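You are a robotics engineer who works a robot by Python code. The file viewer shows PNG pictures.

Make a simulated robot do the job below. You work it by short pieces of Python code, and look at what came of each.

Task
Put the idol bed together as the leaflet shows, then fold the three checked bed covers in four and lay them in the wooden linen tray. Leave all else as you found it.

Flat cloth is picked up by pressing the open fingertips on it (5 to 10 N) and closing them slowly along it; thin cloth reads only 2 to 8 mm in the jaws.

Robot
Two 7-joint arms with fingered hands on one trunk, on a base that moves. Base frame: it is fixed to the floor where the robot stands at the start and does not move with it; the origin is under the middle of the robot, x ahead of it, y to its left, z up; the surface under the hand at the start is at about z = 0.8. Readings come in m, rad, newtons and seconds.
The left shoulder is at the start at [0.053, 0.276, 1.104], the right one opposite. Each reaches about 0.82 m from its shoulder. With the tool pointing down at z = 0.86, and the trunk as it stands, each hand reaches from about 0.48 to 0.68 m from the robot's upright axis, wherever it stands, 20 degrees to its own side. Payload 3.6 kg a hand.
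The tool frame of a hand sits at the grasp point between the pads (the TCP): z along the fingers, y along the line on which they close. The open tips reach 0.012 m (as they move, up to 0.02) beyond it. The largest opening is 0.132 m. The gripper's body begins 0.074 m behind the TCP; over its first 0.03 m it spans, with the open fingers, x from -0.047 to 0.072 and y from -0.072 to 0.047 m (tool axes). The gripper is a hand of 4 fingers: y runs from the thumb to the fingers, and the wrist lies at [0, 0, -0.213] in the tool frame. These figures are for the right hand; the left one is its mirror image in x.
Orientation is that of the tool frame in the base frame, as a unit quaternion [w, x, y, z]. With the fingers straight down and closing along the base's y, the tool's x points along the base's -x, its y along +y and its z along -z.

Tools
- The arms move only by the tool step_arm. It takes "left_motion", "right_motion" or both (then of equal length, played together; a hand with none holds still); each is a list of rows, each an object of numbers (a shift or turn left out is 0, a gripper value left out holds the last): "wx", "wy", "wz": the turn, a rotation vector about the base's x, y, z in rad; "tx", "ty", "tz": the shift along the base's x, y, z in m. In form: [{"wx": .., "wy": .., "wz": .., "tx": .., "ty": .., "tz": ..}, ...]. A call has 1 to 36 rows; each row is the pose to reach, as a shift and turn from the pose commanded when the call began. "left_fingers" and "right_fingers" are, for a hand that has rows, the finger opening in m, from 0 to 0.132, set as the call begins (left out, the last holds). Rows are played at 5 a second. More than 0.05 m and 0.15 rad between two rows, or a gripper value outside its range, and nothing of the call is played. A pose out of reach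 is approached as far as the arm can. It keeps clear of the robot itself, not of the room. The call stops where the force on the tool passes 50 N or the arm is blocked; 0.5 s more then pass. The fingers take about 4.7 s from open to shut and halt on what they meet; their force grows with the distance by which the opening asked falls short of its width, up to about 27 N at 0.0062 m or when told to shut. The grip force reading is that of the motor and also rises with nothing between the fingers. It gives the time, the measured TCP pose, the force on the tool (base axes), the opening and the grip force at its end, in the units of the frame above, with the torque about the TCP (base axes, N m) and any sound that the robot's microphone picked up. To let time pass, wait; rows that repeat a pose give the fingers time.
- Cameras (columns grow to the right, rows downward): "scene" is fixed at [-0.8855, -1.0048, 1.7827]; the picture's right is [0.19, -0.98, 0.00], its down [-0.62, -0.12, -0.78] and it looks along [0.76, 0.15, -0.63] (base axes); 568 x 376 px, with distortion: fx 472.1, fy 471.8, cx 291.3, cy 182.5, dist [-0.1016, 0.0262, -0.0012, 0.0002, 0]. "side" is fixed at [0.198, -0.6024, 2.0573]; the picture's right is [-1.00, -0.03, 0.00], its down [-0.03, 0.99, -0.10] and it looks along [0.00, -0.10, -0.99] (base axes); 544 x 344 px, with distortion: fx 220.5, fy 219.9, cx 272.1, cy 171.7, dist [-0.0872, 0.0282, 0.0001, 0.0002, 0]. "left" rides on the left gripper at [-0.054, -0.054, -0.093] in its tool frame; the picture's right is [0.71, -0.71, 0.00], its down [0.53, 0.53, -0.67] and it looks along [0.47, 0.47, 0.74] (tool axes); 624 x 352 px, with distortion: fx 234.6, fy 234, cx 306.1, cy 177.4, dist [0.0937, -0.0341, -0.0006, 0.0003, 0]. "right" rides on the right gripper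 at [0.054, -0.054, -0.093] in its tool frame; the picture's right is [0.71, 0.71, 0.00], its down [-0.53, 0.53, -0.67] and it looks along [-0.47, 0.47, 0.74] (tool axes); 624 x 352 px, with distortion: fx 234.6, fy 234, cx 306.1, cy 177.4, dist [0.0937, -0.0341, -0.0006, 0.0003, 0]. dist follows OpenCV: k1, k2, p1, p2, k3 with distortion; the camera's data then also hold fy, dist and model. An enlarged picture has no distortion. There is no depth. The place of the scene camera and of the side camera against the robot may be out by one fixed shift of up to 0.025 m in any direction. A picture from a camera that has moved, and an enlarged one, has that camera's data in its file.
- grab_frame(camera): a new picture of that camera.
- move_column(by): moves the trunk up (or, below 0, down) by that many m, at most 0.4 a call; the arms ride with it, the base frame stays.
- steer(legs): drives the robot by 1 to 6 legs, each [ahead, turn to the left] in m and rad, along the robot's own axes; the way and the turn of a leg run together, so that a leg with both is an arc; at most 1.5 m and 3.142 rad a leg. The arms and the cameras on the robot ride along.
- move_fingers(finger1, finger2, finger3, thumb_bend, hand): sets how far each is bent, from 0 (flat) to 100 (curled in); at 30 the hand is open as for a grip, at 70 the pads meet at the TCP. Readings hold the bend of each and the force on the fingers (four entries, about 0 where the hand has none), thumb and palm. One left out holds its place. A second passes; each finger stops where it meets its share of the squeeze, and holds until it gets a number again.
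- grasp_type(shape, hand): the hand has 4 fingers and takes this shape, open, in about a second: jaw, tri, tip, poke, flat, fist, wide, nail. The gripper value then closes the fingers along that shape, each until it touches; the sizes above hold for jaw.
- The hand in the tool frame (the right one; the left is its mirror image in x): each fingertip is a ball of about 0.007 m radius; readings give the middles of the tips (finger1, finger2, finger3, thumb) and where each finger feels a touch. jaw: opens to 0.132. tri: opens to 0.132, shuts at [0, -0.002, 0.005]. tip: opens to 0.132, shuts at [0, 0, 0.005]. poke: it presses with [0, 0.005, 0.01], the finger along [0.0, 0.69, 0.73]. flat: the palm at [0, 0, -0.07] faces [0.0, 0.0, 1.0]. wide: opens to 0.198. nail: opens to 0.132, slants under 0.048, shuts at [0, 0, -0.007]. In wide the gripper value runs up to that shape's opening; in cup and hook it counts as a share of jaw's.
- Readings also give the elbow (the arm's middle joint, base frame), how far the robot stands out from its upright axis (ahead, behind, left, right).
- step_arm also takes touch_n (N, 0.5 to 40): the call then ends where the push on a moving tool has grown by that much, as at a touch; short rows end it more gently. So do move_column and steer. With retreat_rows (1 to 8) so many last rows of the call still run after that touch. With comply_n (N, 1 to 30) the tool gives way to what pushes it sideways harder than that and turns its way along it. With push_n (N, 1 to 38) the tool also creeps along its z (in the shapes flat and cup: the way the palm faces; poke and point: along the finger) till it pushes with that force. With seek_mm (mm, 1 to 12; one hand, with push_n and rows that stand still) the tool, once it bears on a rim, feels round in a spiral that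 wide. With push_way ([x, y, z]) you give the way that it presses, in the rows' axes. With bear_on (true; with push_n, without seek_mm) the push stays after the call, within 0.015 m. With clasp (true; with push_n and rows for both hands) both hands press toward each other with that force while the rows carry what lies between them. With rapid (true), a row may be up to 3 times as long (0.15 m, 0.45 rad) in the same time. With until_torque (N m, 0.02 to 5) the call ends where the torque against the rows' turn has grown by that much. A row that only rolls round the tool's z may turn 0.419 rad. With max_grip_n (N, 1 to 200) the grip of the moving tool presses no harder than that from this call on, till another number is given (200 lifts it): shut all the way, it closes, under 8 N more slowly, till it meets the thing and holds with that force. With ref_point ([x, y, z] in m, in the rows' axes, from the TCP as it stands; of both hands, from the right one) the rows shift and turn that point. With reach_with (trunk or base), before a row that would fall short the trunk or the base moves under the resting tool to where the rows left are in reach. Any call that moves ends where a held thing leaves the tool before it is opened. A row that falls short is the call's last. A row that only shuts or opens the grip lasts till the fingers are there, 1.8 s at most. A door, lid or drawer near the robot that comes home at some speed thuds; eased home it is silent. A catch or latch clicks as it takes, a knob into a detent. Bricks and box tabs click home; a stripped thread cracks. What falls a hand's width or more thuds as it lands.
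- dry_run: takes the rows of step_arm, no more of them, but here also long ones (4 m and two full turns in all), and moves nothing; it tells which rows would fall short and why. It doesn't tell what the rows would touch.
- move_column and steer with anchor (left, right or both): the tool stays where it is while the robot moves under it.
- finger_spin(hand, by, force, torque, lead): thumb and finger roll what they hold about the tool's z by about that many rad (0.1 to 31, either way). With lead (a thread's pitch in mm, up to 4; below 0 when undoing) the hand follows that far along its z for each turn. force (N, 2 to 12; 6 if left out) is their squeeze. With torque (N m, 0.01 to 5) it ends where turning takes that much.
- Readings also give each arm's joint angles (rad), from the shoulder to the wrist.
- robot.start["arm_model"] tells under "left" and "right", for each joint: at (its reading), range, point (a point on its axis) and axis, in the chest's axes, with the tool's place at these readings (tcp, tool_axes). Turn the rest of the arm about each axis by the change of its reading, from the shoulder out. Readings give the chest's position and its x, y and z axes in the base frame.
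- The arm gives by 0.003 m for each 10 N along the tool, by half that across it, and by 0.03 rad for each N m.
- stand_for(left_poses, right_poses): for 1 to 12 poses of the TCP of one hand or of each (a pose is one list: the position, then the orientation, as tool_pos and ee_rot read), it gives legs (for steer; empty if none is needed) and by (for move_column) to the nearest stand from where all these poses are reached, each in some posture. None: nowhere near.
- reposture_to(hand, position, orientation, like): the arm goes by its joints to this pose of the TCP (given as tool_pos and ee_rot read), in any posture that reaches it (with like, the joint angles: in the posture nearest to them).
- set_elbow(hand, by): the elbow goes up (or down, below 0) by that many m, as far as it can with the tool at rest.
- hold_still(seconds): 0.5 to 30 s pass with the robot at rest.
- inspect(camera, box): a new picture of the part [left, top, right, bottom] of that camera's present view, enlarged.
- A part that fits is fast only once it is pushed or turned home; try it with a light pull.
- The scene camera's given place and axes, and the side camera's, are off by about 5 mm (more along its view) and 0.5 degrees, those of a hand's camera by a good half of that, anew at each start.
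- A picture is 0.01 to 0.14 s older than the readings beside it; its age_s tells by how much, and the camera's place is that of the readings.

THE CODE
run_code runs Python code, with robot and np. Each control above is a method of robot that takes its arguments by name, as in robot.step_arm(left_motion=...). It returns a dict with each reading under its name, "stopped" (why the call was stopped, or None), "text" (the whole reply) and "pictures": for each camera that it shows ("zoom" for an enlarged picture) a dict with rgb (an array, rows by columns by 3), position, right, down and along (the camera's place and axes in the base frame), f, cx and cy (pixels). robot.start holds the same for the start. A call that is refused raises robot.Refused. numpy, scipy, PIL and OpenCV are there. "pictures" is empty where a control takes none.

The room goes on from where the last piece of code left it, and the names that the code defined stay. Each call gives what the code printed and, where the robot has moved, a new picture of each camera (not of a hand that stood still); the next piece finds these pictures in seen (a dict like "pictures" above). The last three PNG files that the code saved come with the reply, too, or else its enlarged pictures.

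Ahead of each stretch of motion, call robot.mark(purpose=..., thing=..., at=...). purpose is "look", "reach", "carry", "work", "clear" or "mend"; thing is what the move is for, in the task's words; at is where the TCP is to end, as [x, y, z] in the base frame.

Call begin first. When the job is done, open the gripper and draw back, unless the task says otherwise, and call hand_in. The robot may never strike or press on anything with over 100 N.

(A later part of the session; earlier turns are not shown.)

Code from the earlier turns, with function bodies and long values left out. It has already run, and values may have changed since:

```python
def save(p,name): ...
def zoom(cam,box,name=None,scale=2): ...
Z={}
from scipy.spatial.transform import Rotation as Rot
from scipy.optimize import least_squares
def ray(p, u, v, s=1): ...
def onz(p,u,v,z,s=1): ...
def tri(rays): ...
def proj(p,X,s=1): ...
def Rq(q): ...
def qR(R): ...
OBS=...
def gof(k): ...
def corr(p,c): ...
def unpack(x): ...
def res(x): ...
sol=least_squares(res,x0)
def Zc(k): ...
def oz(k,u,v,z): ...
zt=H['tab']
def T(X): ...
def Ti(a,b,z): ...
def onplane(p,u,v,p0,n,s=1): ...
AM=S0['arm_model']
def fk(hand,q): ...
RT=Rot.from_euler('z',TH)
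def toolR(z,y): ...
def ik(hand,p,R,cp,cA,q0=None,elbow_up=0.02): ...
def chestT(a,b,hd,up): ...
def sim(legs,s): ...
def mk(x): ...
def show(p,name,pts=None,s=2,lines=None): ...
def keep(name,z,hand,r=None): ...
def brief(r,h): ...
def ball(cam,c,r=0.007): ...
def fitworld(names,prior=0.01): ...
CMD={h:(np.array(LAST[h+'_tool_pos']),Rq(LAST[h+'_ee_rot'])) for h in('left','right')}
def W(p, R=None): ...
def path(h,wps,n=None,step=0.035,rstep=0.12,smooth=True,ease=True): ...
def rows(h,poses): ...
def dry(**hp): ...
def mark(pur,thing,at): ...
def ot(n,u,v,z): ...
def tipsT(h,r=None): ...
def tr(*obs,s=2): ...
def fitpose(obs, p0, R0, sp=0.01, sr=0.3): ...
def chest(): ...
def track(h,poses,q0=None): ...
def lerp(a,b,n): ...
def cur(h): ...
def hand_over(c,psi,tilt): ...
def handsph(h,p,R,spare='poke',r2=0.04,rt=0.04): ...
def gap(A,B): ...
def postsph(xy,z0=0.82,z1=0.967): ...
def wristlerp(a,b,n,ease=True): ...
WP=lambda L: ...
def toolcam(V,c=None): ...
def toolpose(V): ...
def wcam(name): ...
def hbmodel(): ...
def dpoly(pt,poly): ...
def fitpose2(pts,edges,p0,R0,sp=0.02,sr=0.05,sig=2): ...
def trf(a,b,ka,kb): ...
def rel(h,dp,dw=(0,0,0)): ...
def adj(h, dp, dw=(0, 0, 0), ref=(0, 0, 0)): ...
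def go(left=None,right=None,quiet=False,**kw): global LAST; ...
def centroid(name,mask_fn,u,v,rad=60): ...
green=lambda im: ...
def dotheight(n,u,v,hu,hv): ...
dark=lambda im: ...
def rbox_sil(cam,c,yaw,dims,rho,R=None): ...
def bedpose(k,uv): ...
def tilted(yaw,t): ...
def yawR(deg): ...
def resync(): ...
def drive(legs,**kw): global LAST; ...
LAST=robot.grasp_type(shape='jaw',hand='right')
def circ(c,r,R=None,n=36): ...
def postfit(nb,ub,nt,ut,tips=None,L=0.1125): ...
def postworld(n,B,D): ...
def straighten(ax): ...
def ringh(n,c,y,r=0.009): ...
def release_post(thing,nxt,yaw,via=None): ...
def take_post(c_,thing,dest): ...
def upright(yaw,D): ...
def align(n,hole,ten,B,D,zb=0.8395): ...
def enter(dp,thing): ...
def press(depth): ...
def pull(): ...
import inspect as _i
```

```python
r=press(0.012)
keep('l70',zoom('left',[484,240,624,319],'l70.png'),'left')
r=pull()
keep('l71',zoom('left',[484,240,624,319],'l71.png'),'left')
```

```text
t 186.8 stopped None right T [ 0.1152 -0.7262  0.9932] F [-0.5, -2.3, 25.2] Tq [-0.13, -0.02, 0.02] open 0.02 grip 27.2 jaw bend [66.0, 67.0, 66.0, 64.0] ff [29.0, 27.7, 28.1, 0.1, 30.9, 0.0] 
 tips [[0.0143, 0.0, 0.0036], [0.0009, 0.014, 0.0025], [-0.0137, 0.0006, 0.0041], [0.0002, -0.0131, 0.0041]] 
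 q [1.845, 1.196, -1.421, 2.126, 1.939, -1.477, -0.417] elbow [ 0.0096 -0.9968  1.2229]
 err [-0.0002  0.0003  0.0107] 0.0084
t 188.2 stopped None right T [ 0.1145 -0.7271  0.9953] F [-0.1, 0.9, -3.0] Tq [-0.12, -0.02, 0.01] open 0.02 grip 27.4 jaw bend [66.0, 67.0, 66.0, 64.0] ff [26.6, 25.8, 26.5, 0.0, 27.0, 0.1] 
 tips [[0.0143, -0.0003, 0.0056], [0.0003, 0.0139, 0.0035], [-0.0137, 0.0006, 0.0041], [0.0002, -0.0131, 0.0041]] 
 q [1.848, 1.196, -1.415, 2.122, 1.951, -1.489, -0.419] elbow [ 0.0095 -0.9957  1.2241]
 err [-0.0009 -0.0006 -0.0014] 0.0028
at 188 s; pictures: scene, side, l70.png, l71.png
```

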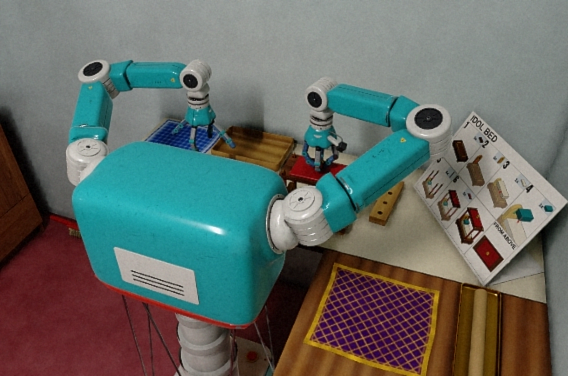

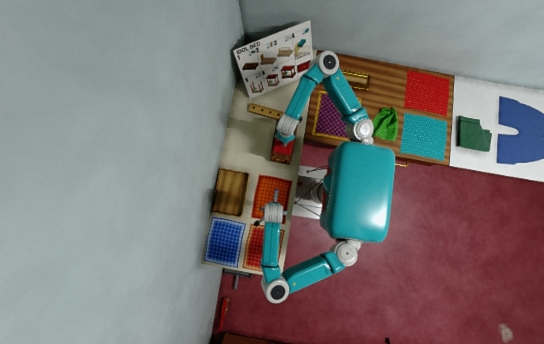

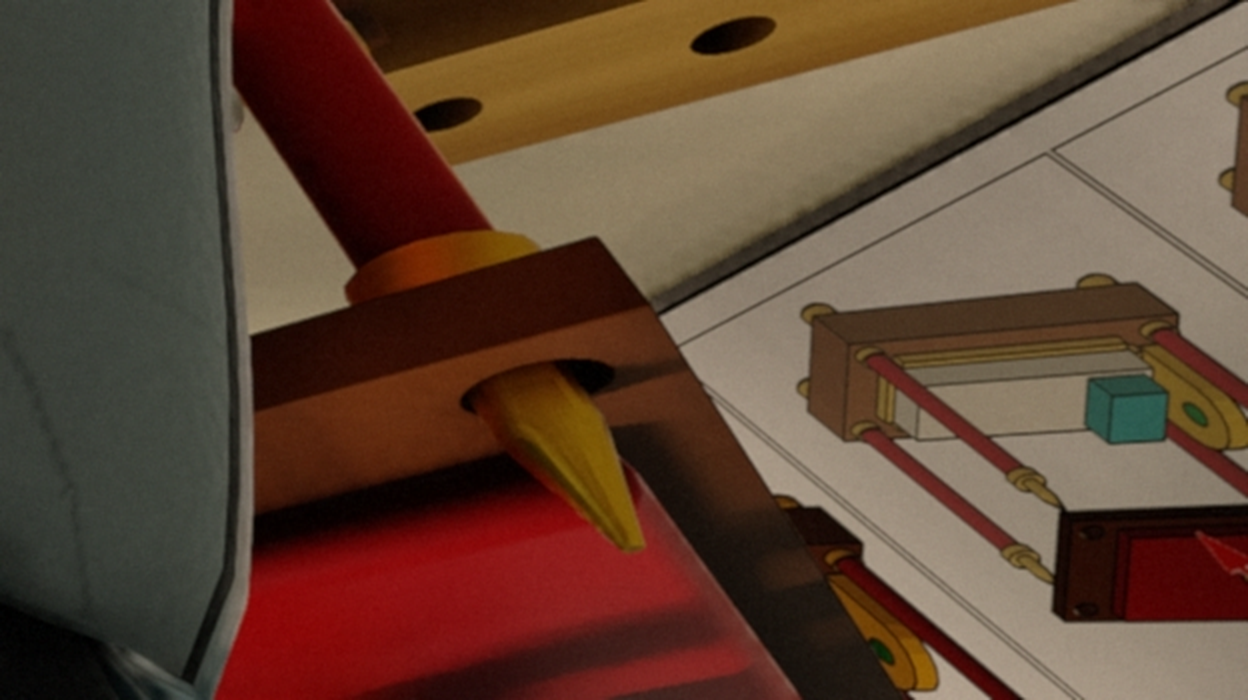

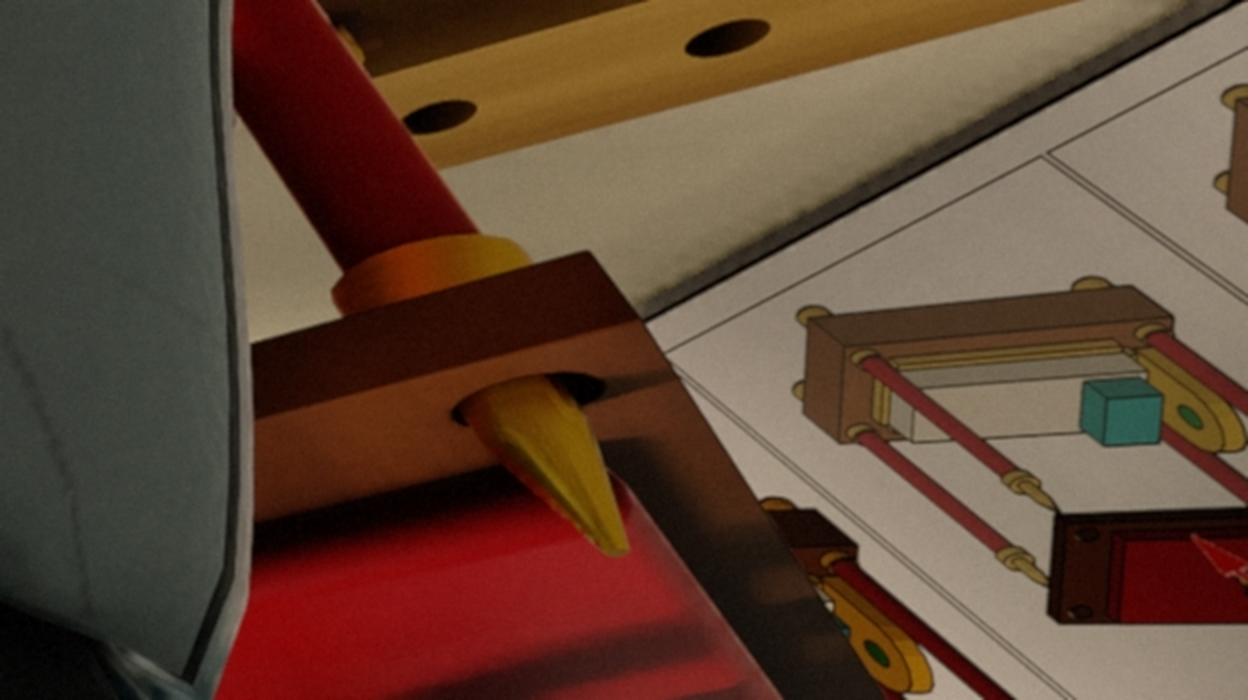

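```python
r=go(right=[adj('right',[0,0,-0.003]),adj('right',[0,0,-0.0055])])
mark('clear','canopy',Ti(0.10,-0.70,1.06))
r=go(right=[CMD['right'],adj('right',[0,0,0.002])],right_fingers=0.04)
r=go(right=path('right',[W([0.115,-0.727,1.035]),W([0.10,-0.70,1.06])],step=0.025))
keep('l72',zoom('left',[484,240,624,319],'l72.png'),'left')
keep('r72',zoom('right',[100,0,500,225],'r72.png'),'right')
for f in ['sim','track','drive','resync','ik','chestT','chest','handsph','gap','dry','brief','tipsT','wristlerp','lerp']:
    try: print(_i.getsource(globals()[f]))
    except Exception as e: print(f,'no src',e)
print(r['text'])
```

```text
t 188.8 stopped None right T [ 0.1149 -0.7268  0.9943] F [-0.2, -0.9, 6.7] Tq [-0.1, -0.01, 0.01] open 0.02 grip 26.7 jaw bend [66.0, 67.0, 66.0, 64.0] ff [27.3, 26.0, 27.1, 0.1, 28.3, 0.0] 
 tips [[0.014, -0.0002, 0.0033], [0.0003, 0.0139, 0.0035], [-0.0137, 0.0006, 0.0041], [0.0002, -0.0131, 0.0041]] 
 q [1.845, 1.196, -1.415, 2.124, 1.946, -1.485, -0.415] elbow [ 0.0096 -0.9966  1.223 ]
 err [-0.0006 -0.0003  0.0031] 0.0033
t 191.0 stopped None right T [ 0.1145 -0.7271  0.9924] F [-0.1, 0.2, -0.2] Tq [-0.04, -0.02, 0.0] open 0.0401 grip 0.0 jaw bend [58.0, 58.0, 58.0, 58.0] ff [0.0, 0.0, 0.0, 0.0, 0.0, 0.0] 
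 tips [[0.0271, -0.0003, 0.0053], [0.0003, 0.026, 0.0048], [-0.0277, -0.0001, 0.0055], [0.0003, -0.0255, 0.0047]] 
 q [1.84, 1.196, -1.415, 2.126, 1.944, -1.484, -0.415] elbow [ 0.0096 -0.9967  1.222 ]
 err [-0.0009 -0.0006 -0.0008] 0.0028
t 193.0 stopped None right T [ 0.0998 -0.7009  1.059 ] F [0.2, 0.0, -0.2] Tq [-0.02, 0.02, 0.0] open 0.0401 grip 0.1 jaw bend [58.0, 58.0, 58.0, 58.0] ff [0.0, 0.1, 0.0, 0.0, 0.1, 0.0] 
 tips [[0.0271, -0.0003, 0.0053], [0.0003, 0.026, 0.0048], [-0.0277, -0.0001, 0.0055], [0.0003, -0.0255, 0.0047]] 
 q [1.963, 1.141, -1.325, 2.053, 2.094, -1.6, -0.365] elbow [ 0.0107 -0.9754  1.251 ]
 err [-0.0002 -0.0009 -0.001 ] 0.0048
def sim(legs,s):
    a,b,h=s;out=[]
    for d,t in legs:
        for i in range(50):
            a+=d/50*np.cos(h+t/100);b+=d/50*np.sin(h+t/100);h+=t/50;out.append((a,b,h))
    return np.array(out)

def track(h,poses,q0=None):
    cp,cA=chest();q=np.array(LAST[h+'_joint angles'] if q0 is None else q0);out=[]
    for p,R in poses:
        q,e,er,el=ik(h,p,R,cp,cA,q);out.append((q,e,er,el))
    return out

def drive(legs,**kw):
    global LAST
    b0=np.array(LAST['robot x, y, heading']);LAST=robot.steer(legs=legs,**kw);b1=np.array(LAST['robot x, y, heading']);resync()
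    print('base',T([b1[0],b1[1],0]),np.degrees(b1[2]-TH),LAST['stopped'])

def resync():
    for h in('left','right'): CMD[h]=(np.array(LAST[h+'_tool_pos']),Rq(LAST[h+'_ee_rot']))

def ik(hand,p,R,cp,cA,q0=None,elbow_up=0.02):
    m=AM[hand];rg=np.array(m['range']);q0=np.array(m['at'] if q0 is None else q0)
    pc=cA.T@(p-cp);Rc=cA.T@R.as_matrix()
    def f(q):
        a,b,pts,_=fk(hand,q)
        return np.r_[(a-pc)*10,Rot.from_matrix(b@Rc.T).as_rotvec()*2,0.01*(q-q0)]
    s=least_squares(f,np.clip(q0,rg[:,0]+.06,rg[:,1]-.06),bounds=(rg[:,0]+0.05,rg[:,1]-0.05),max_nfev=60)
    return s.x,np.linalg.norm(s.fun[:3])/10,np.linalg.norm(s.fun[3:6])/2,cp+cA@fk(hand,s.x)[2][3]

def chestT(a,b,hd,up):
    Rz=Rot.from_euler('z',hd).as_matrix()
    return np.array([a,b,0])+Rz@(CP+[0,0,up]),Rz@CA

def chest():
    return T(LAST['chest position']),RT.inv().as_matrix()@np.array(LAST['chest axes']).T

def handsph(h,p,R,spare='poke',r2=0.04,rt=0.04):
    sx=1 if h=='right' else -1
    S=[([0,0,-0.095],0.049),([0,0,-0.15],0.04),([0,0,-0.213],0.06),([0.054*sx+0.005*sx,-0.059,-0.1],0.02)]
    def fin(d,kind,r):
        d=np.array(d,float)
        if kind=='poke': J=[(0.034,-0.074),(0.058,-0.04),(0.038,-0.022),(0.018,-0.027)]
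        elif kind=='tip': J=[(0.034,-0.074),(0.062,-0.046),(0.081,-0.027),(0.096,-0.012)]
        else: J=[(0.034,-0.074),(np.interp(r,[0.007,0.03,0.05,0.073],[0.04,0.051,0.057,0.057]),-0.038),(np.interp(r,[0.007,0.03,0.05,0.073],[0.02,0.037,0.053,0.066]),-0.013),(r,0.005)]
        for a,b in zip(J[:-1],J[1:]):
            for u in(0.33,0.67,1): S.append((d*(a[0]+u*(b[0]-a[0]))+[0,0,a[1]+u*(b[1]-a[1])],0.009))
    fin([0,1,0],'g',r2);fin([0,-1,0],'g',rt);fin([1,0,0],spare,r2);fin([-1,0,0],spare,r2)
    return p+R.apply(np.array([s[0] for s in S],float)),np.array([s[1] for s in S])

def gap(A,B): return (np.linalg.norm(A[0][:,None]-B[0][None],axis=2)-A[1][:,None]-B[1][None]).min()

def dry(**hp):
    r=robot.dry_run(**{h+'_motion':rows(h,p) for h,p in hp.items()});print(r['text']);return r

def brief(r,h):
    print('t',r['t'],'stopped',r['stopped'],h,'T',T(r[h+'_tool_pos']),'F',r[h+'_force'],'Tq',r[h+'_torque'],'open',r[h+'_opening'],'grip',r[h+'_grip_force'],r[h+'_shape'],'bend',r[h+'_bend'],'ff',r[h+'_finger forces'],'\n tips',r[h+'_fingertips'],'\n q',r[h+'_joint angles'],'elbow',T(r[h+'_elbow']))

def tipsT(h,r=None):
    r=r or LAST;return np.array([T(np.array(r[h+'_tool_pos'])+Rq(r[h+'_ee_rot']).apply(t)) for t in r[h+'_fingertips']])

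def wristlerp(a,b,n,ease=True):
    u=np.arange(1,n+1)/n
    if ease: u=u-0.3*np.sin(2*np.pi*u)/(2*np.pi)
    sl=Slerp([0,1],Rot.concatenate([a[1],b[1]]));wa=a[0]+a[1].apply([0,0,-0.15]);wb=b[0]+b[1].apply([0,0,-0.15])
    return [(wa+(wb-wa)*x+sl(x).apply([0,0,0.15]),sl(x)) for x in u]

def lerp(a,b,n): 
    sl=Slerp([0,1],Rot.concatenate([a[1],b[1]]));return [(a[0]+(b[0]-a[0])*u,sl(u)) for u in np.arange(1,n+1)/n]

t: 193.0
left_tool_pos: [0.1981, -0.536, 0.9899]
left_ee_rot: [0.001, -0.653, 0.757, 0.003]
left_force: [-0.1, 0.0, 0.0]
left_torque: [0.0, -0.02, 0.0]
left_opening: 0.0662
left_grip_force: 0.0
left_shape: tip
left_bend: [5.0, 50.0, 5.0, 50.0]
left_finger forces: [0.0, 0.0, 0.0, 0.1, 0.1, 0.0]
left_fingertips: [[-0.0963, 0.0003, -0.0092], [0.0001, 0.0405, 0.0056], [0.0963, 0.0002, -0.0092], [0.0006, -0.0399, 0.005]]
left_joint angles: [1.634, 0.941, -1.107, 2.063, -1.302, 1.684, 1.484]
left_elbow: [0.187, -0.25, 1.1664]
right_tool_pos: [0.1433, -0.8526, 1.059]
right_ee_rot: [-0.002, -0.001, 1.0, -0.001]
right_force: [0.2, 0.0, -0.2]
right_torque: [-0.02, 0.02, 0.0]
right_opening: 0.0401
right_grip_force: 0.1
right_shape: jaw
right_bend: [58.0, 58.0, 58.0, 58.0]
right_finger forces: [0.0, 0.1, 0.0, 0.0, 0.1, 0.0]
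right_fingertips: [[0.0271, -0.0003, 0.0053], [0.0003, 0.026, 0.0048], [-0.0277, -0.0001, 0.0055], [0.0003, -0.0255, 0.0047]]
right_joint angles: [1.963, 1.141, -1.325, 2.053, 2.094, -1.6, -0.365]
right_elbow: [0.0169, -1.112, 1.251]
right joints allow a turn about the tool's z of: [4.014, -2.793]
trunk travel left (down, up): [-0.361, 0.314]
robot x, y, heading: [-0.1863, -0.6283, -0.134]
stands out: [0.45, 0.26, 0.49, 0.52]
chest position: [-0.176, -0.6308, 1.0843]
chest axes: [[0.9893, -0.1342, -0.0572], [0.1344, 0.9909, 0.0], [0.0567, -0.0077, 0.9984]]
at 193 s; pictures: scene, right, side, l72.png, r72.png
```

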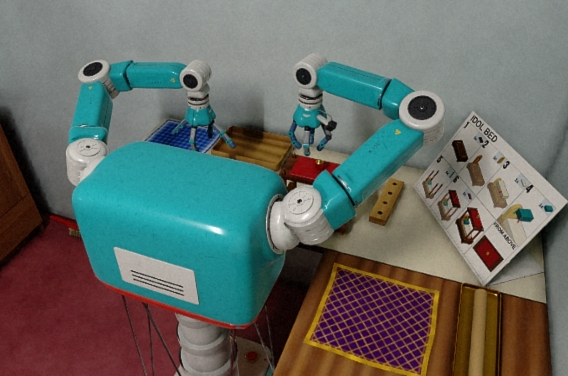

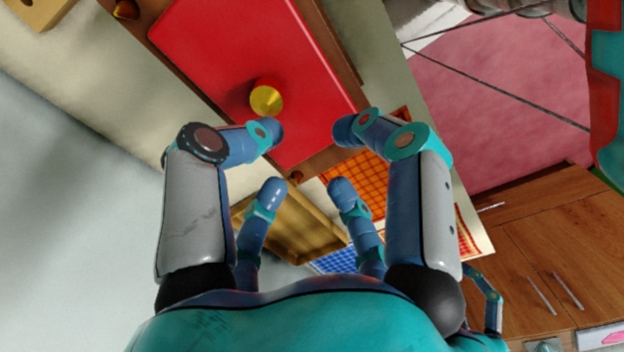

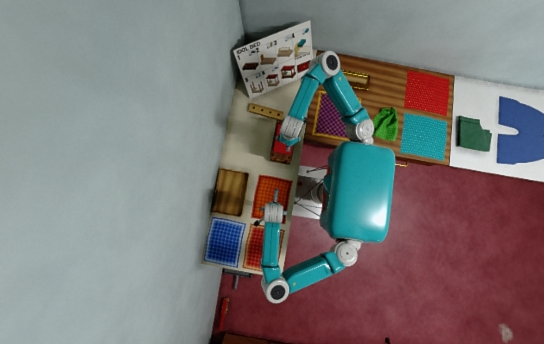

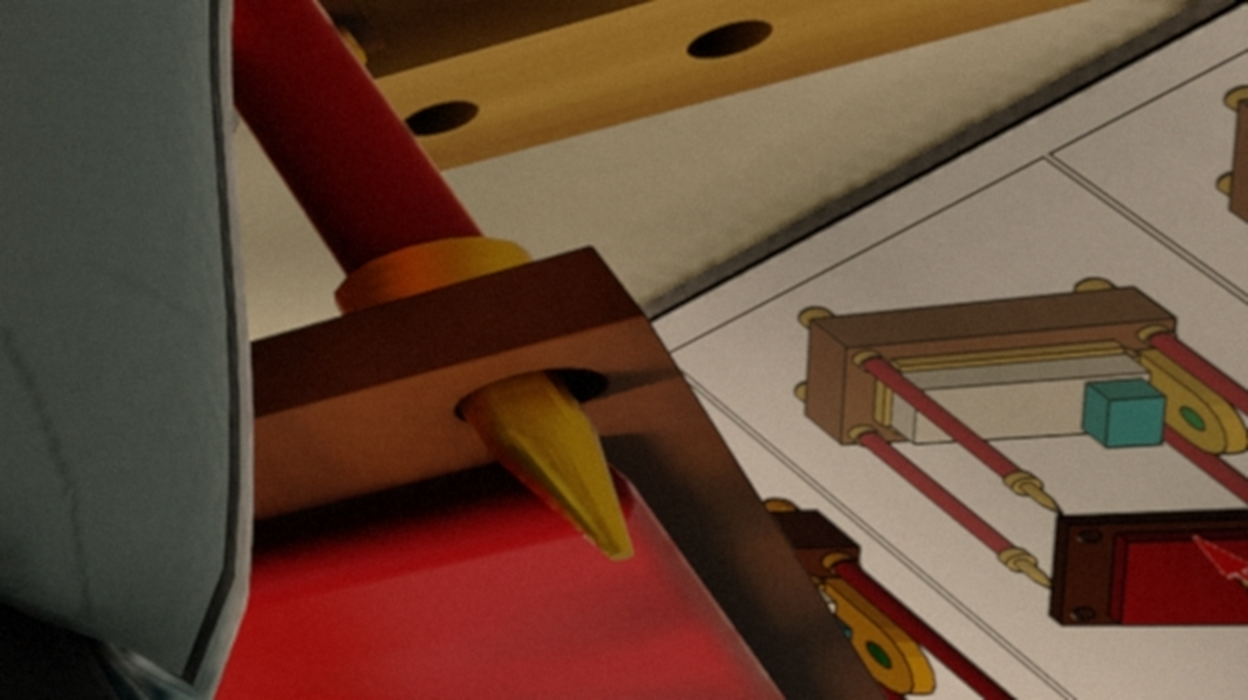

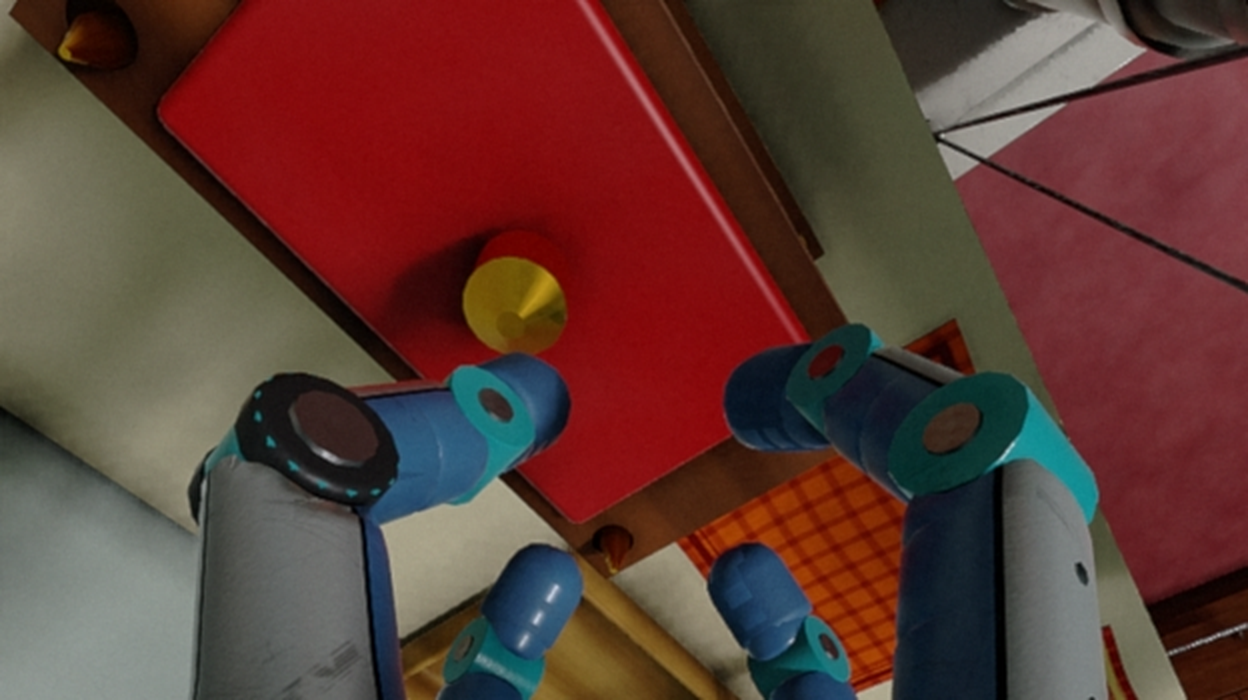

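```python
s0=(-0.258,-0.5245,np.radians(0.3))
def f(x):
    e=sim([[0,x[0]],[x[1],0],[0.05,-x[0]-s0[2]]],s0)[-1];return [e[0]+0.205,e[1]+0.245]
x=least_squares(f,[1.4,0.24]).x;print(x)
LEGS=[[0,float(x[0])],[float(x[1]),0],[0.05,float(-x[0]-s0[2])]]
print(sim(LEGS,s0)[[49,99,149]])
cp,cA=chestT(-0.205,-0.245,0,0);print(cp,chest()[0])
def tilt(yaw,ax,deg): return Rot.from_rotvec(np.radians(deg)*np.array(ax,float))*yawR(yaw)
tests={'left':[('or pinch',[0.122,-0.326,0.813],yawR(180)),('or up',[0.05,-0.326,0.92],yawR(180)),('or down',[0.17,-0.326,0.82],tilt(180,[0,1,0],25)),
 ('red pinch',[0.124,-0.044,0.813],yawR(180)),('red up',[0.07,-0.044,0.92],yawR(180)),('red up far',[0.2,-0.044,0.92],yawR(180)),('red down near',[0.08,-0.044,0.82],tilt(180,[0,1,0],-20)),('blue',[0.345,-0.043,0.813],yawR(180))],
 'right':[('or pinch',[0.122,-0.516,0.813],yawR(180)),('or up',[0.05,-0.516,0.92],yawR(180)),('or up2',[0.08,-0.516,0.92],yawR(180)),('or down',[0.17,-0.516,0.82],tilt(180,[0,1,0],25)),
 ('red pinch',[0.124,-0.234,0.813],yawR(180)),('red down',[0.17,-0.234,0.82],tilt(180,[0,1,0],25)),('blue',[0.345,-0.233,0.813],yawR(180)),('f2',[0.12,-0.42,0.813],yawR(90)),('f2r',[0.12,-0.14,0.813],yawR(90)),('tray up',[0.355,-0.36,0.96],yawR(90)),('tray',[0.355,-0.48,0.83],yawR(90))]}
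for h in tests:
    q=np.array(LAST[h+'_joint angles'])
    for n,p,R in tests[h]:
        q,e,er,el=ik(h,np.array(p),R,cp,cA,q);print(h,n,round(e,4),round(er,3),np.round(q,2),np.round(el,3))
print(np.array(AM['left']['range']).T,np.array(AM['right']['range']).T)
```

```text
[1.4869 0.2494]
[[-0.258  -0.5245  1.4922]
 [-0.2384 -0.2759  1.4922]
 [-0.205  -0.245   0.    ]]
[-0.1924 -0.2449  1.0838] [-0.2472 -0.5256  1.0843]
left or pinch 0.0 0.0 [ 1.56  0.15 -1.41  1.61 -1.69  1.45  1.77] [ 0.15  -0.04   1.063]
left or up 0.0 0.0 [ 1.74  0.16 -1.22  1.84 -1.5   1.59  2.02] [ 0.149 -0.054  1.125]
left or down 0.0 0.0 [ 1.47  0.04 -1.24  1.01 -1.39  1.66  1.24] [ 0.138 -0.064  1.034]
left red pinch 0.0 0.0 [ 1.12  1.02 -1.19  2.31 -1.81  1.54  1.5 ] [0.075 0.241 1.04 ]
left red up 0.0066 0.035 [ 1.08  0.9  -0.69  2.46 -1.46  1.96  1.71] [0.088 0.22  1.024]
left red up far 0.0 0.0 [ 1.14  0.88 -0.76  2.04 -1.64  1.92  1.3 ] [0.099 0.21  1.037]
left red down near 0.0325 0.148 [ 0.82  0.78 -0.95  2.46 -2.2   1.96  1.57] [0.054 0.209 0.938]
left blue 0.0 0.0 [ 1.12  0.61 -0.82  1.32 -2.    1.73  0.78] [0.122 0.139 0.991]
right or pinch 0.0 0.0 [ 1.48  1.32 -1.69  2.36  1.41 -1.16 -1.78] [ 0.039 -0.766  1.144]
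right or up 0.0209 0.108 [ 0.84  1.14 -0.45  2.46  1.78 -1.96 -1.7 ] [ 0.019 -0.776  1.025]
right or up2 0.0065 0.034 [ 0.84  1.13 -0.46  2.46  1.7  -1.96 -1.72] [ 0.021 -0.774  1.024]
right or down 0.0 0.0 [ 0.91  0.91 -0.81  1.78  1.6  -1.96 -2.14] [ 0.061 -0.724  0.985]
right red pinch 0.0 0.0 [ 1.12  0.22 -1.05  1.85  1.12 -1.89 -1.48] [ 0.122 -0.513  0.947]
right red down 0.0 0.0 [ 1.17  0.14 -0.88  1.31  1.41 -1.96 -1.84] [ 0.126 -0.485  0.961]
right blue 0.0 0.0 [ 1.43  0.07 -1.    0.74  1.17 -1.59 -2.26] [ 0.142 -0.439  1.031]
right f2 0.0 0.0 [ 0.8   0.72 -0.8   2.28  1.17 -1.96 -0.13] [ 0.058 -0.685  0.928]
right f2r 0.0 0.0 [ 1.18 -0.08 -1.03  1.51  1.   -1.89  0.03] [ 0.103 -0.419  0.951]
right tray up 0.0 0.0 [ 1.45  0.44 -0.75  1.13  1.22 -1.96 -0.71] [ 0.159 -0.548  1.074]
right tray 0.0 0.0 [ 1.12  0.66 -0.77  1.29  1.15 -1.76 -0.87] [ 0.12  -0.643  0.999]
[[-1.1519 -0.4014 -2.5656  0.0349 -2.8623 -2.0071 -3.002 ]
 [ 2.9671  2.5656  2.5656  2.5133  2.8623  2.0071  3.002 ]] [[-1.1519 -0.4014 -2.5656  0.0349 -2.8623 -2.0071 -3.002 ]
 [ 2.9671  2.5656  2.5656  2.5133  2.8623  2.0071  3.002 ]]
at 193 s; pictures: none, as the robot has not moved
```

```python
def f(x):
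    e=sim([[0,x[0]],[x[1],0],[0.03,-x[0]-s0[2]]],s0)[-1];return [e[0]+0.238,e[1]+0.245]
x=least_squares(f,[1.4,0.24]).x;print(x)
LEGS=[[0,float(x[0])],[float(x[1]),0],[0.03,float(-x[0]-s0[2])]]
mark('reach','orange checked bed cover',Ti(0.122,-0.42,1.1))
LAST=robot.move_column(by=0.07);resync();print(LAST['stopped'],chest()[0])
drive(LEGS)
for h in('left','right'): brief(LAST,h)
```

```text
[1.5623 0.2604]
None [-0.2531 -0.5256  1.1539]
base [-0.2401 -0.2226  0.    ] -0.6105543679834284 None
t 204.6 stopped None left T [ 0.1329 -0.0825  1.06  ] F [-0.4, 0.1, 0.1] Tq [-0.01, -0.05, 0.01] open 0.0662 grip 0.0 tip bend [5.0, 50.0, 5.0, 50.0] ff [0.0, 0.0, 0.0, 0.1, 0.1, 0.1] 
 tips [[-0.0963, 0.0003, -0.0092], [0.0001, 0.0405, 0.0056], [0.0963, 0.0002, -0.0092], [0.0006, -0.0399, 0.005]] 
 q [1.546, 0.899, -1.037, 2.039, -1.339, 1.744, 1.48] elbow [0.0848 0.1963 1.2201]
t 204.6 stopped None right T [ 0.119  -0.4043  1.129 ] F [0.0, 0.2, 0.1] Tq [-0.05, 0.0, 0.01] open 0.0401 grip 0.0 jaw bend [58.0, 58.0, 58.0, 58.0] ff [0.1, 0.1, 0.0, 0.0, 0.1, 0.1] 
 tips [[0.0271, -0.0003, 0.0053], [0.0003, 0.026, 0.0048], [-0.0277, -0.0001, 0.0055], [0.0003, -0.0255, 0.0047]] 
 q [1.606, 1.009, -0.895, 2.028, 1.96, -1.866, -0.253] elbow [ 0.0582 -0.6719  1.248 ]
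at 205 s; pictures: scene, right, left, side
```

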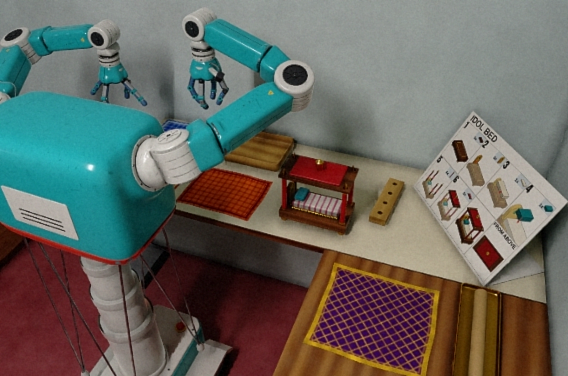

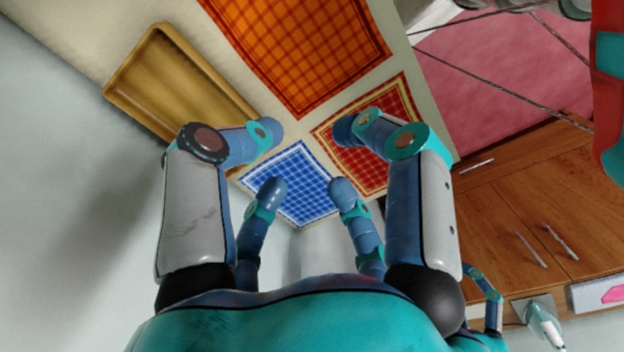

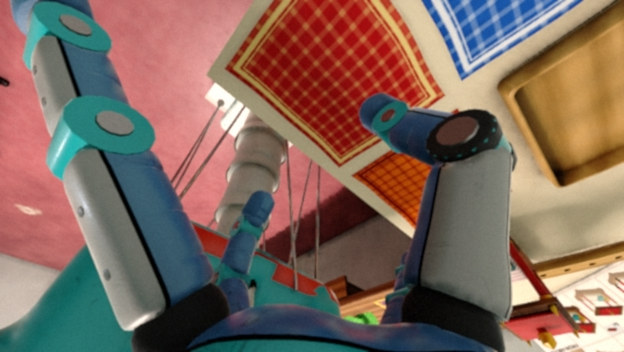

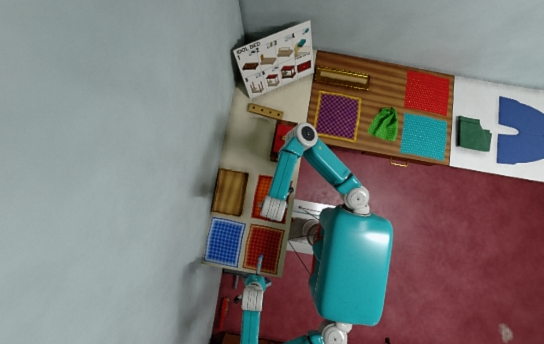

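```python
zoom('scene',[262,145,377,240],'s73.png')
Z['t73']=zoom('side',[195,160,305,280],'t73.png')
Z['s74']=zoom('scene',[165,150,290,232],'s74.png')
```

```text
at 205 s; pictures: s73.png, t73.png, s74.png
```

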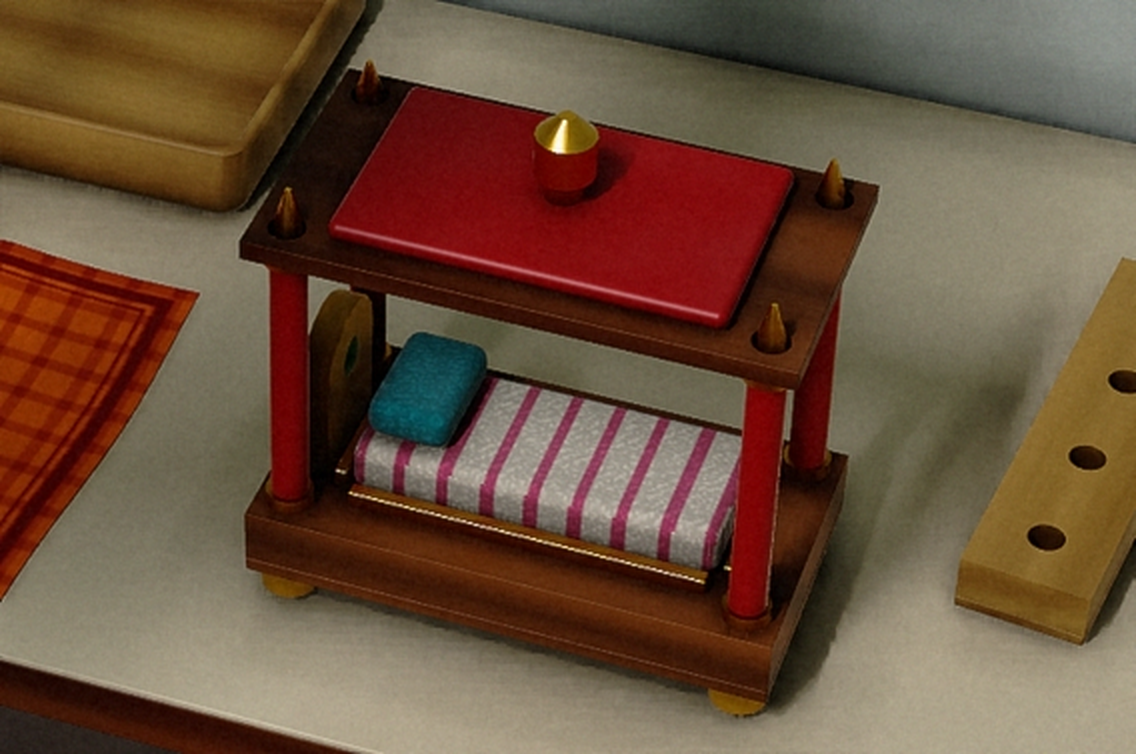

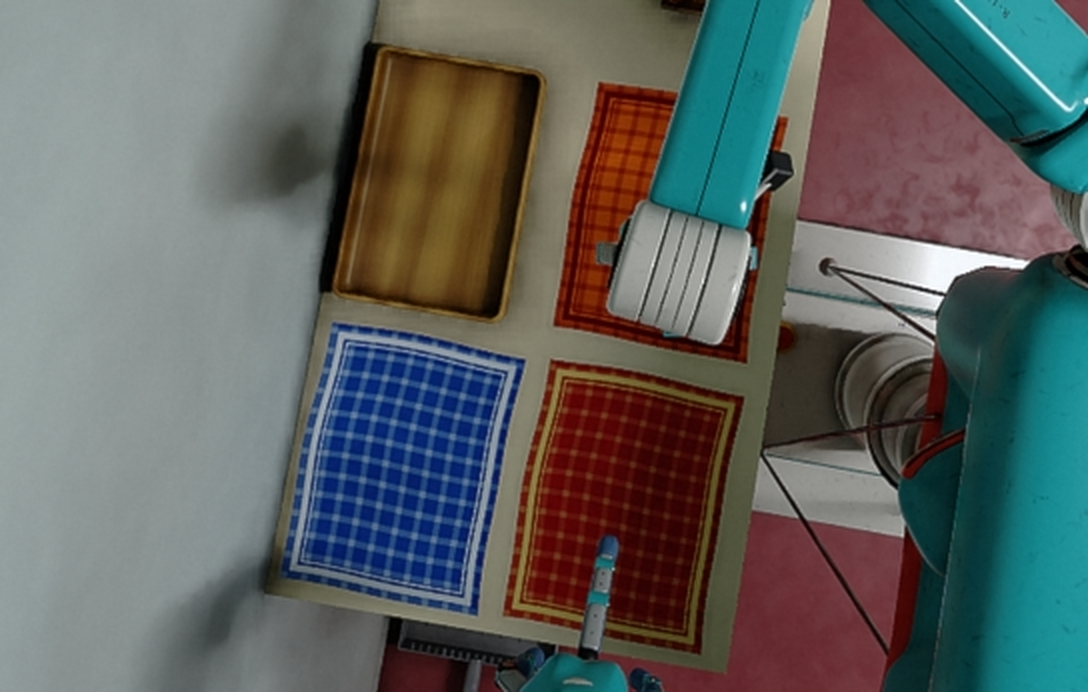

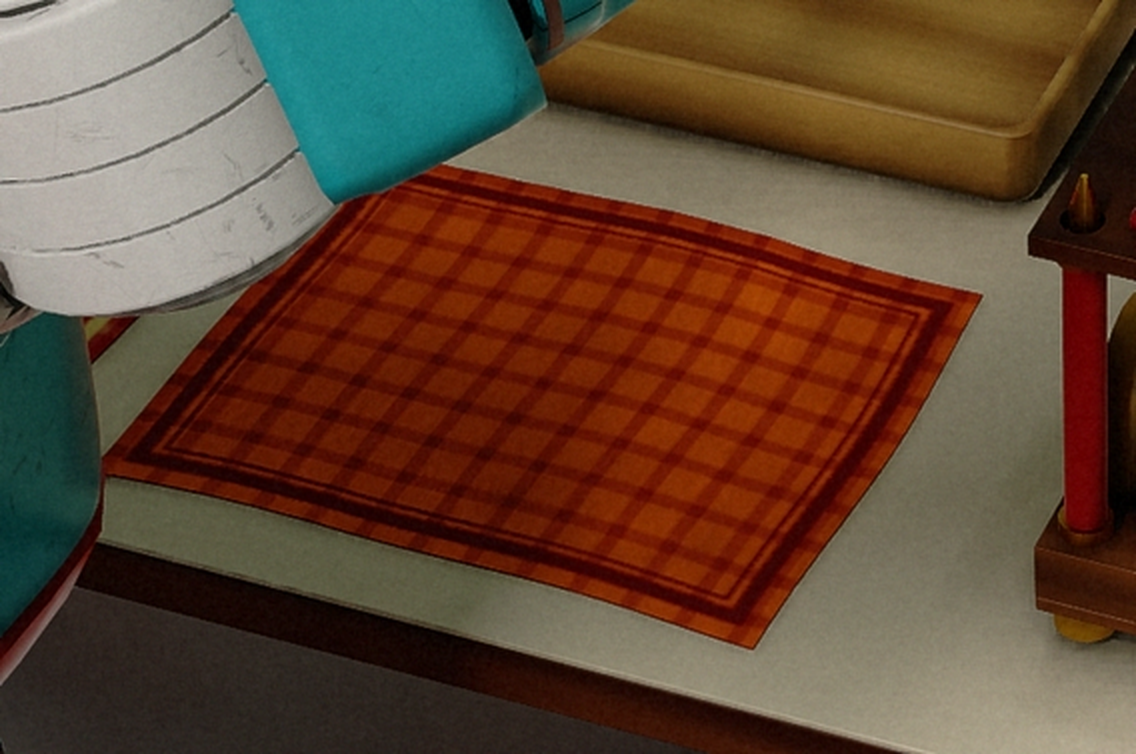

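```python
keep('r73',zoom('right',[80,0,480,240],'r73.png'),'right')
keep('l73',zoom('left',[200,0,624,240],'l73.png'),'left')
```

```text
at 205 s; pictures: r73.png, l73.png
```

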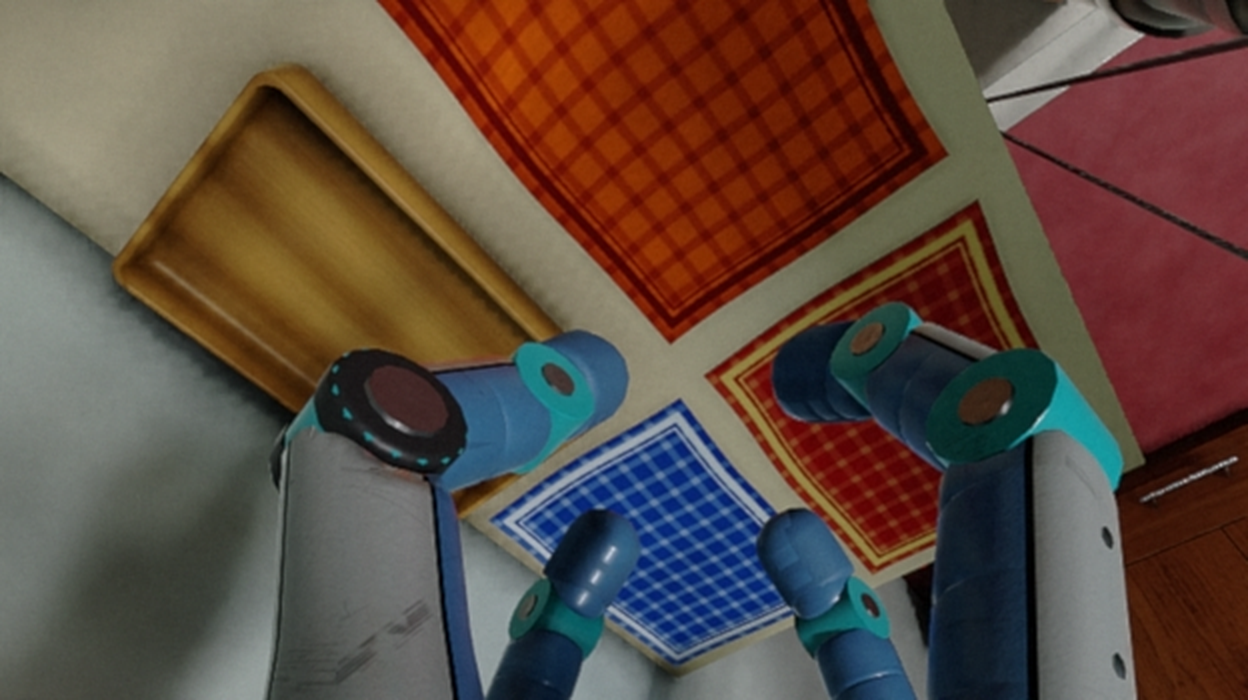

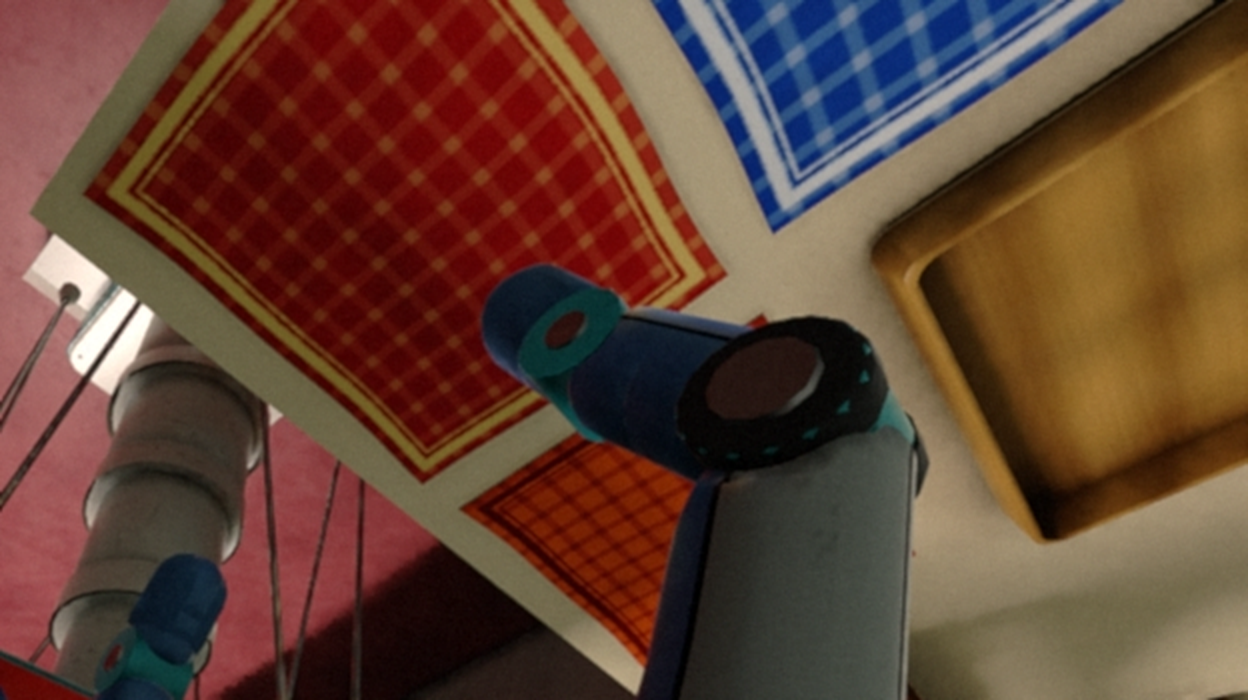

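```python
zc=zt+0.002
C={'or':dict(FR=(599,83),NR=(788,119),NL=(747,362),FL=(555,325)),'red':dict(FR=(551,360),NR=(744,396),NL=(701,654),FL=(504,614)),'blue':dict(FR=(332,323),NR=(526,360),NL=(477,614),FL=(280,576))}
CT={k:{n:T(oz('t73',*uv,zc)) for n,uv in C[k].items()} for k in C}
for k in CT: print(k,{n:v[:2] for n,v in CT[k].items()})
print('scene or',T(oz('s74',981,294,zc)),T(oz('s74',753,649,zc)))
print('R or NL,FL',ot('r73',947,154,0.801),ot('r73',671,343,0.801),'red NR,FR',ot('r73',978,200,0.801),ot('r73',706,376,0.801),'blue NR',ot('r73',680,399,0.801))
print('L red NL,NR,FR',ot('l73',84,193,0.802),ot('l73',423,482,0.802),ot('l73',727,272,0.802),'or NL',ot('l73',461,509,0.802),'blue NR',ot('l73',775,232,0.802))
for n,uv in dict(FR=(379,43),NR=(548,73),NL=(503,323),FL=(331,293)).items(): print('tray',n,T(oz('t73',*uv,zt+0.032)))
```

```text
Traceback (most recent call last):
  File "code119", line 3, in <module>
    CT={k:{n:T(oz('t73',*uv,zc)) for n,uv in C[k].items()} for k in C}
               ~~^^^^^^^^^^^^^^
  File "code11", line 3, in oz
    def oz(k,u,v,z): return onz(Zc(k),u,v,z,2)
                                ~~^^^
  File "code11", line 2, in Zc
    def Zc(k): return corr(Z[k],C[k[0]])
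                                ~^^^^^^
KeyError: 't'
at 205 s; pictures: none, as the robot has not moved
```

```python
CPX=C
print(len(sol.x),25+2*len(OBS))
C=unpack(sol.x)[0];print(C, T(oz('t62',581,485,0.9545)))
CT={k:{n:T(oz('t73',*uv,zc)) for n,uv in CPX[k].items()} for k in CPX}
for k in CT: print(k,{n:v[:2] for n,v in CT[k].items()})
print('scene or',T(oz('s74',981,294,zc)),T(oz('s74',753,649,zc)))
print('R or NL,FL',ot('r73',947,154,0.801),ot('r73',671,343,0.801),'red NR,FR',ot('r73',978,200,0.801),ot('r73',706,376,0.801),'blue NR',ot('r73',680,399,0.801))
print('L red NL,NR,FR',ot('l73',84,193,0.802),ot('l73',423,482,0.802),ot('l73',727,272,0.802),'or NL',ot('l73',461,509,0.802),'blue NR',ot('l73',775,232,0.802))
for n,uv in dict(FR=(379,43),NR=(548,73),NL=(503,323),FL=(331,293)).items(): print('tray',n,T(oz('t73',*uv,zt+0.032)))
```

```text
71 71
{'s': array([ 0.0136, -0.0025, -0.0173, -0.0052,  0.0041,  0.0046]), 't': array([ 0.0103, -0.0004, -0.0117, -0.0001,  0.0022, -0.0087]), 'r': array([-0.0024, -0.002 , -0.0006, -0.003 ,  0.0074,  0.0022])} [ 0.1552 -0.6431  0.9545]
or {'FR': array([ 0.2193, -0.5457]), 'NR': array([ 0.0238, -0.541 ]), 'NL': array([ 0.0268, -0.2952]), 'FL': array([ 0.2214, -0.2997])}
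red {'FR': array([ 0.2194, -0.2653]), 'NR': array([ 0.0245, -0.2621]), 'NL': array([ 0.0271, -0.0133]), 'FL': array([ 0.2224, -0.0189])}
blue {'FR': array([ 0.4411, -0.2653]), 'NR': array([ 0.2439, -0.2613]), 'NL': array([ 0.2483, -0.0146]), 'FL': array([ 0.4444, -0.0184])}
scene or [ 0.2196 -0.5465  0.7967] [ 0.0229 -0.5427  0.7967]
R or NL,FL [ 0.0314 -0.2919  0.801 ] [ 0.2252 -0.2957  0.801 ] red NR,FR [ 0.0276 -0.258   0.801 ] [ 0.222  -0.2614  0.801 ] blue NR [ 0.2478 -0.2578  0.801 ]
L red NL,NR,FR [ 0.03   -0.0222  0.802 ] [ 0.0262 -0.2686  0.802 ] [ 0.221  -0.2744  0.802 ] or NL [ 0.0285 -0.3036  0.802 ] blue NR [ 0.2461 -0.2718  0.802 ]
tray FR [ 0.4402 -0.5468  0.8267]
tray NR [ 0.2688 -0.5448  0.8267]
tray NL [ 0.2695 -0.2968  0.8267]
tray FL [ 0.4401 -0.2977  0.8267]
at 205 s; pictures: none, as the robot has not moved
```

```python
def capd(p,a,b):
    u=np.clip(np.dot(p-a,b-a)/np.dot(b-a,b-a),0,1);return np.linalg.norm(p-a-u*(b-a))
BEDP=np.array([[a,b,z] for a in(0.062,0.074,0.115,0.156,0.168) for b in(-0.629,-0.642,-0.73,-0.815) for z in(0.84,0.9,0.965,0.982)]+[[0.114,-0.728,1.01]])
def bedgap(r=None):
    r=r or LAST;el=T(r['right_elbow']);p=T(r['right_tool_pos']);w=p+(RT.inv()*Rq(r['right_ee_rot'])).apply([0,0,-0.213])
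    return round(min(capd(x,el,w) for x in BEDP)-0.06,3)
def two(lw,rw,step=0.035,n=None):
    n=n or max(len(path('left',lw,step=step)),len(path('right',rw,step=step)))
    return dict(left=path('left',lw,n=n,step=step),right=path('right',rw,n=n,step=step))
def toT(pp): return (T(pp[0]),RT.inv()*pp[1])
Y180=yawR(180)
mark('reach','orange checked bed cover',Ti(0.125,-0.507,0.812))
for h in('left','right'):
    LAST=robot.grasp_type(shape='poke',hand=h)
    LAST=robot.move_fingers(finger2=57,thumb_bend=57,hand=h)
mv=two([W([0.126,-0.30,0.93],Y180),W([0.1258,-0.3375,0.85],Y180)],[W([0.125,-0.49,0.95],Y180),W([0.1253,-0.507,0.85],Y180)])
print(len(mv['left']),min(gap(handsph('left',*toT(a)),handsph('right',*toT(b))) for a,b in zip(mv['left'],mv['right'])),min(gap(handsph('right',*toT(b)),(BEDP,np.zeros(len(BEDP)))) for b in mv['right']))
d=dry(**mv)
if 'every row is in reach' in d['text']:
    r=go(**mv);print(bedgap())
```

```text
17 0.03550233639758167 0.04678091044602496
every row is in reach
left fingertips at the last pose, as now bent (base frame): [[0.223, -0.477, 0.877], [0.203, -0.494, 0.857], [0.217, -0.516, 0.877], [0.262, -0.502, 0.84]]
right fingertips at the last pose, as now bent (base frame): [[0.193, -0.683, 0.877], [0.182, -0.662, 0.863], [0.199, -0.644, 0.877], [0.229, -0.669, 0.842]]
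t 214.3 stopped None left T [ 0.1258 -0.3374  0.8497] F [-0.1, 0.1, 0.1] Tq [-0.02, -0.01, 0.02] open 0.0295 grip 0.0 fingers bend [76.0, 56.0, 76.0, 57.0] ff [0.0, 0.0, 0.1, 0.0, 0.0, 0.0] 
 tips [[-0.0198, 0.0004, -0.0273], [-0.0007, 0.0302, 0.0052], [0.0206, 0.0003, -0.0275], [-0.0001, -0.0268, 0.0031]] 
 q [1.491, 0.014, -1.417, 1.297, -1.719, 1.421, 1.578] elbow [ 0.0986 -0.0532  1.1118]
 err [-0.      0.0001 -0.0003] 0.0021
t 214.3 stopped None right T [ 0.1258 -0.5068  0.8498] F [-0.4, 0.3, 0.0] Tq [-0.06, -0.07, 0.01] open 0.0292 grip 0.1 fingers bend [76.0, 56.0, 76.0, 57.0] ff [0.1, 0.1, 0.0, 0.1, 0.1, 0.1] 
 tips [[0.0185, 0.0006, -0.0268], [-0.0002, 0.0296, 0.0042], [-0.0199, 0.0002, -0.0267], [-0.0001, -0.0256, 0.0032]] 
 q [0.937, 1.187, -1.127, 2.152, 1.304, -1.429, -1.995] elbow [-0.0182 -0.7553  1.1111]
 err [ 0.0005  0.0002 -0.0002] 0.0045
0.043
at 214 s; pictures: scene, right, left, side
```

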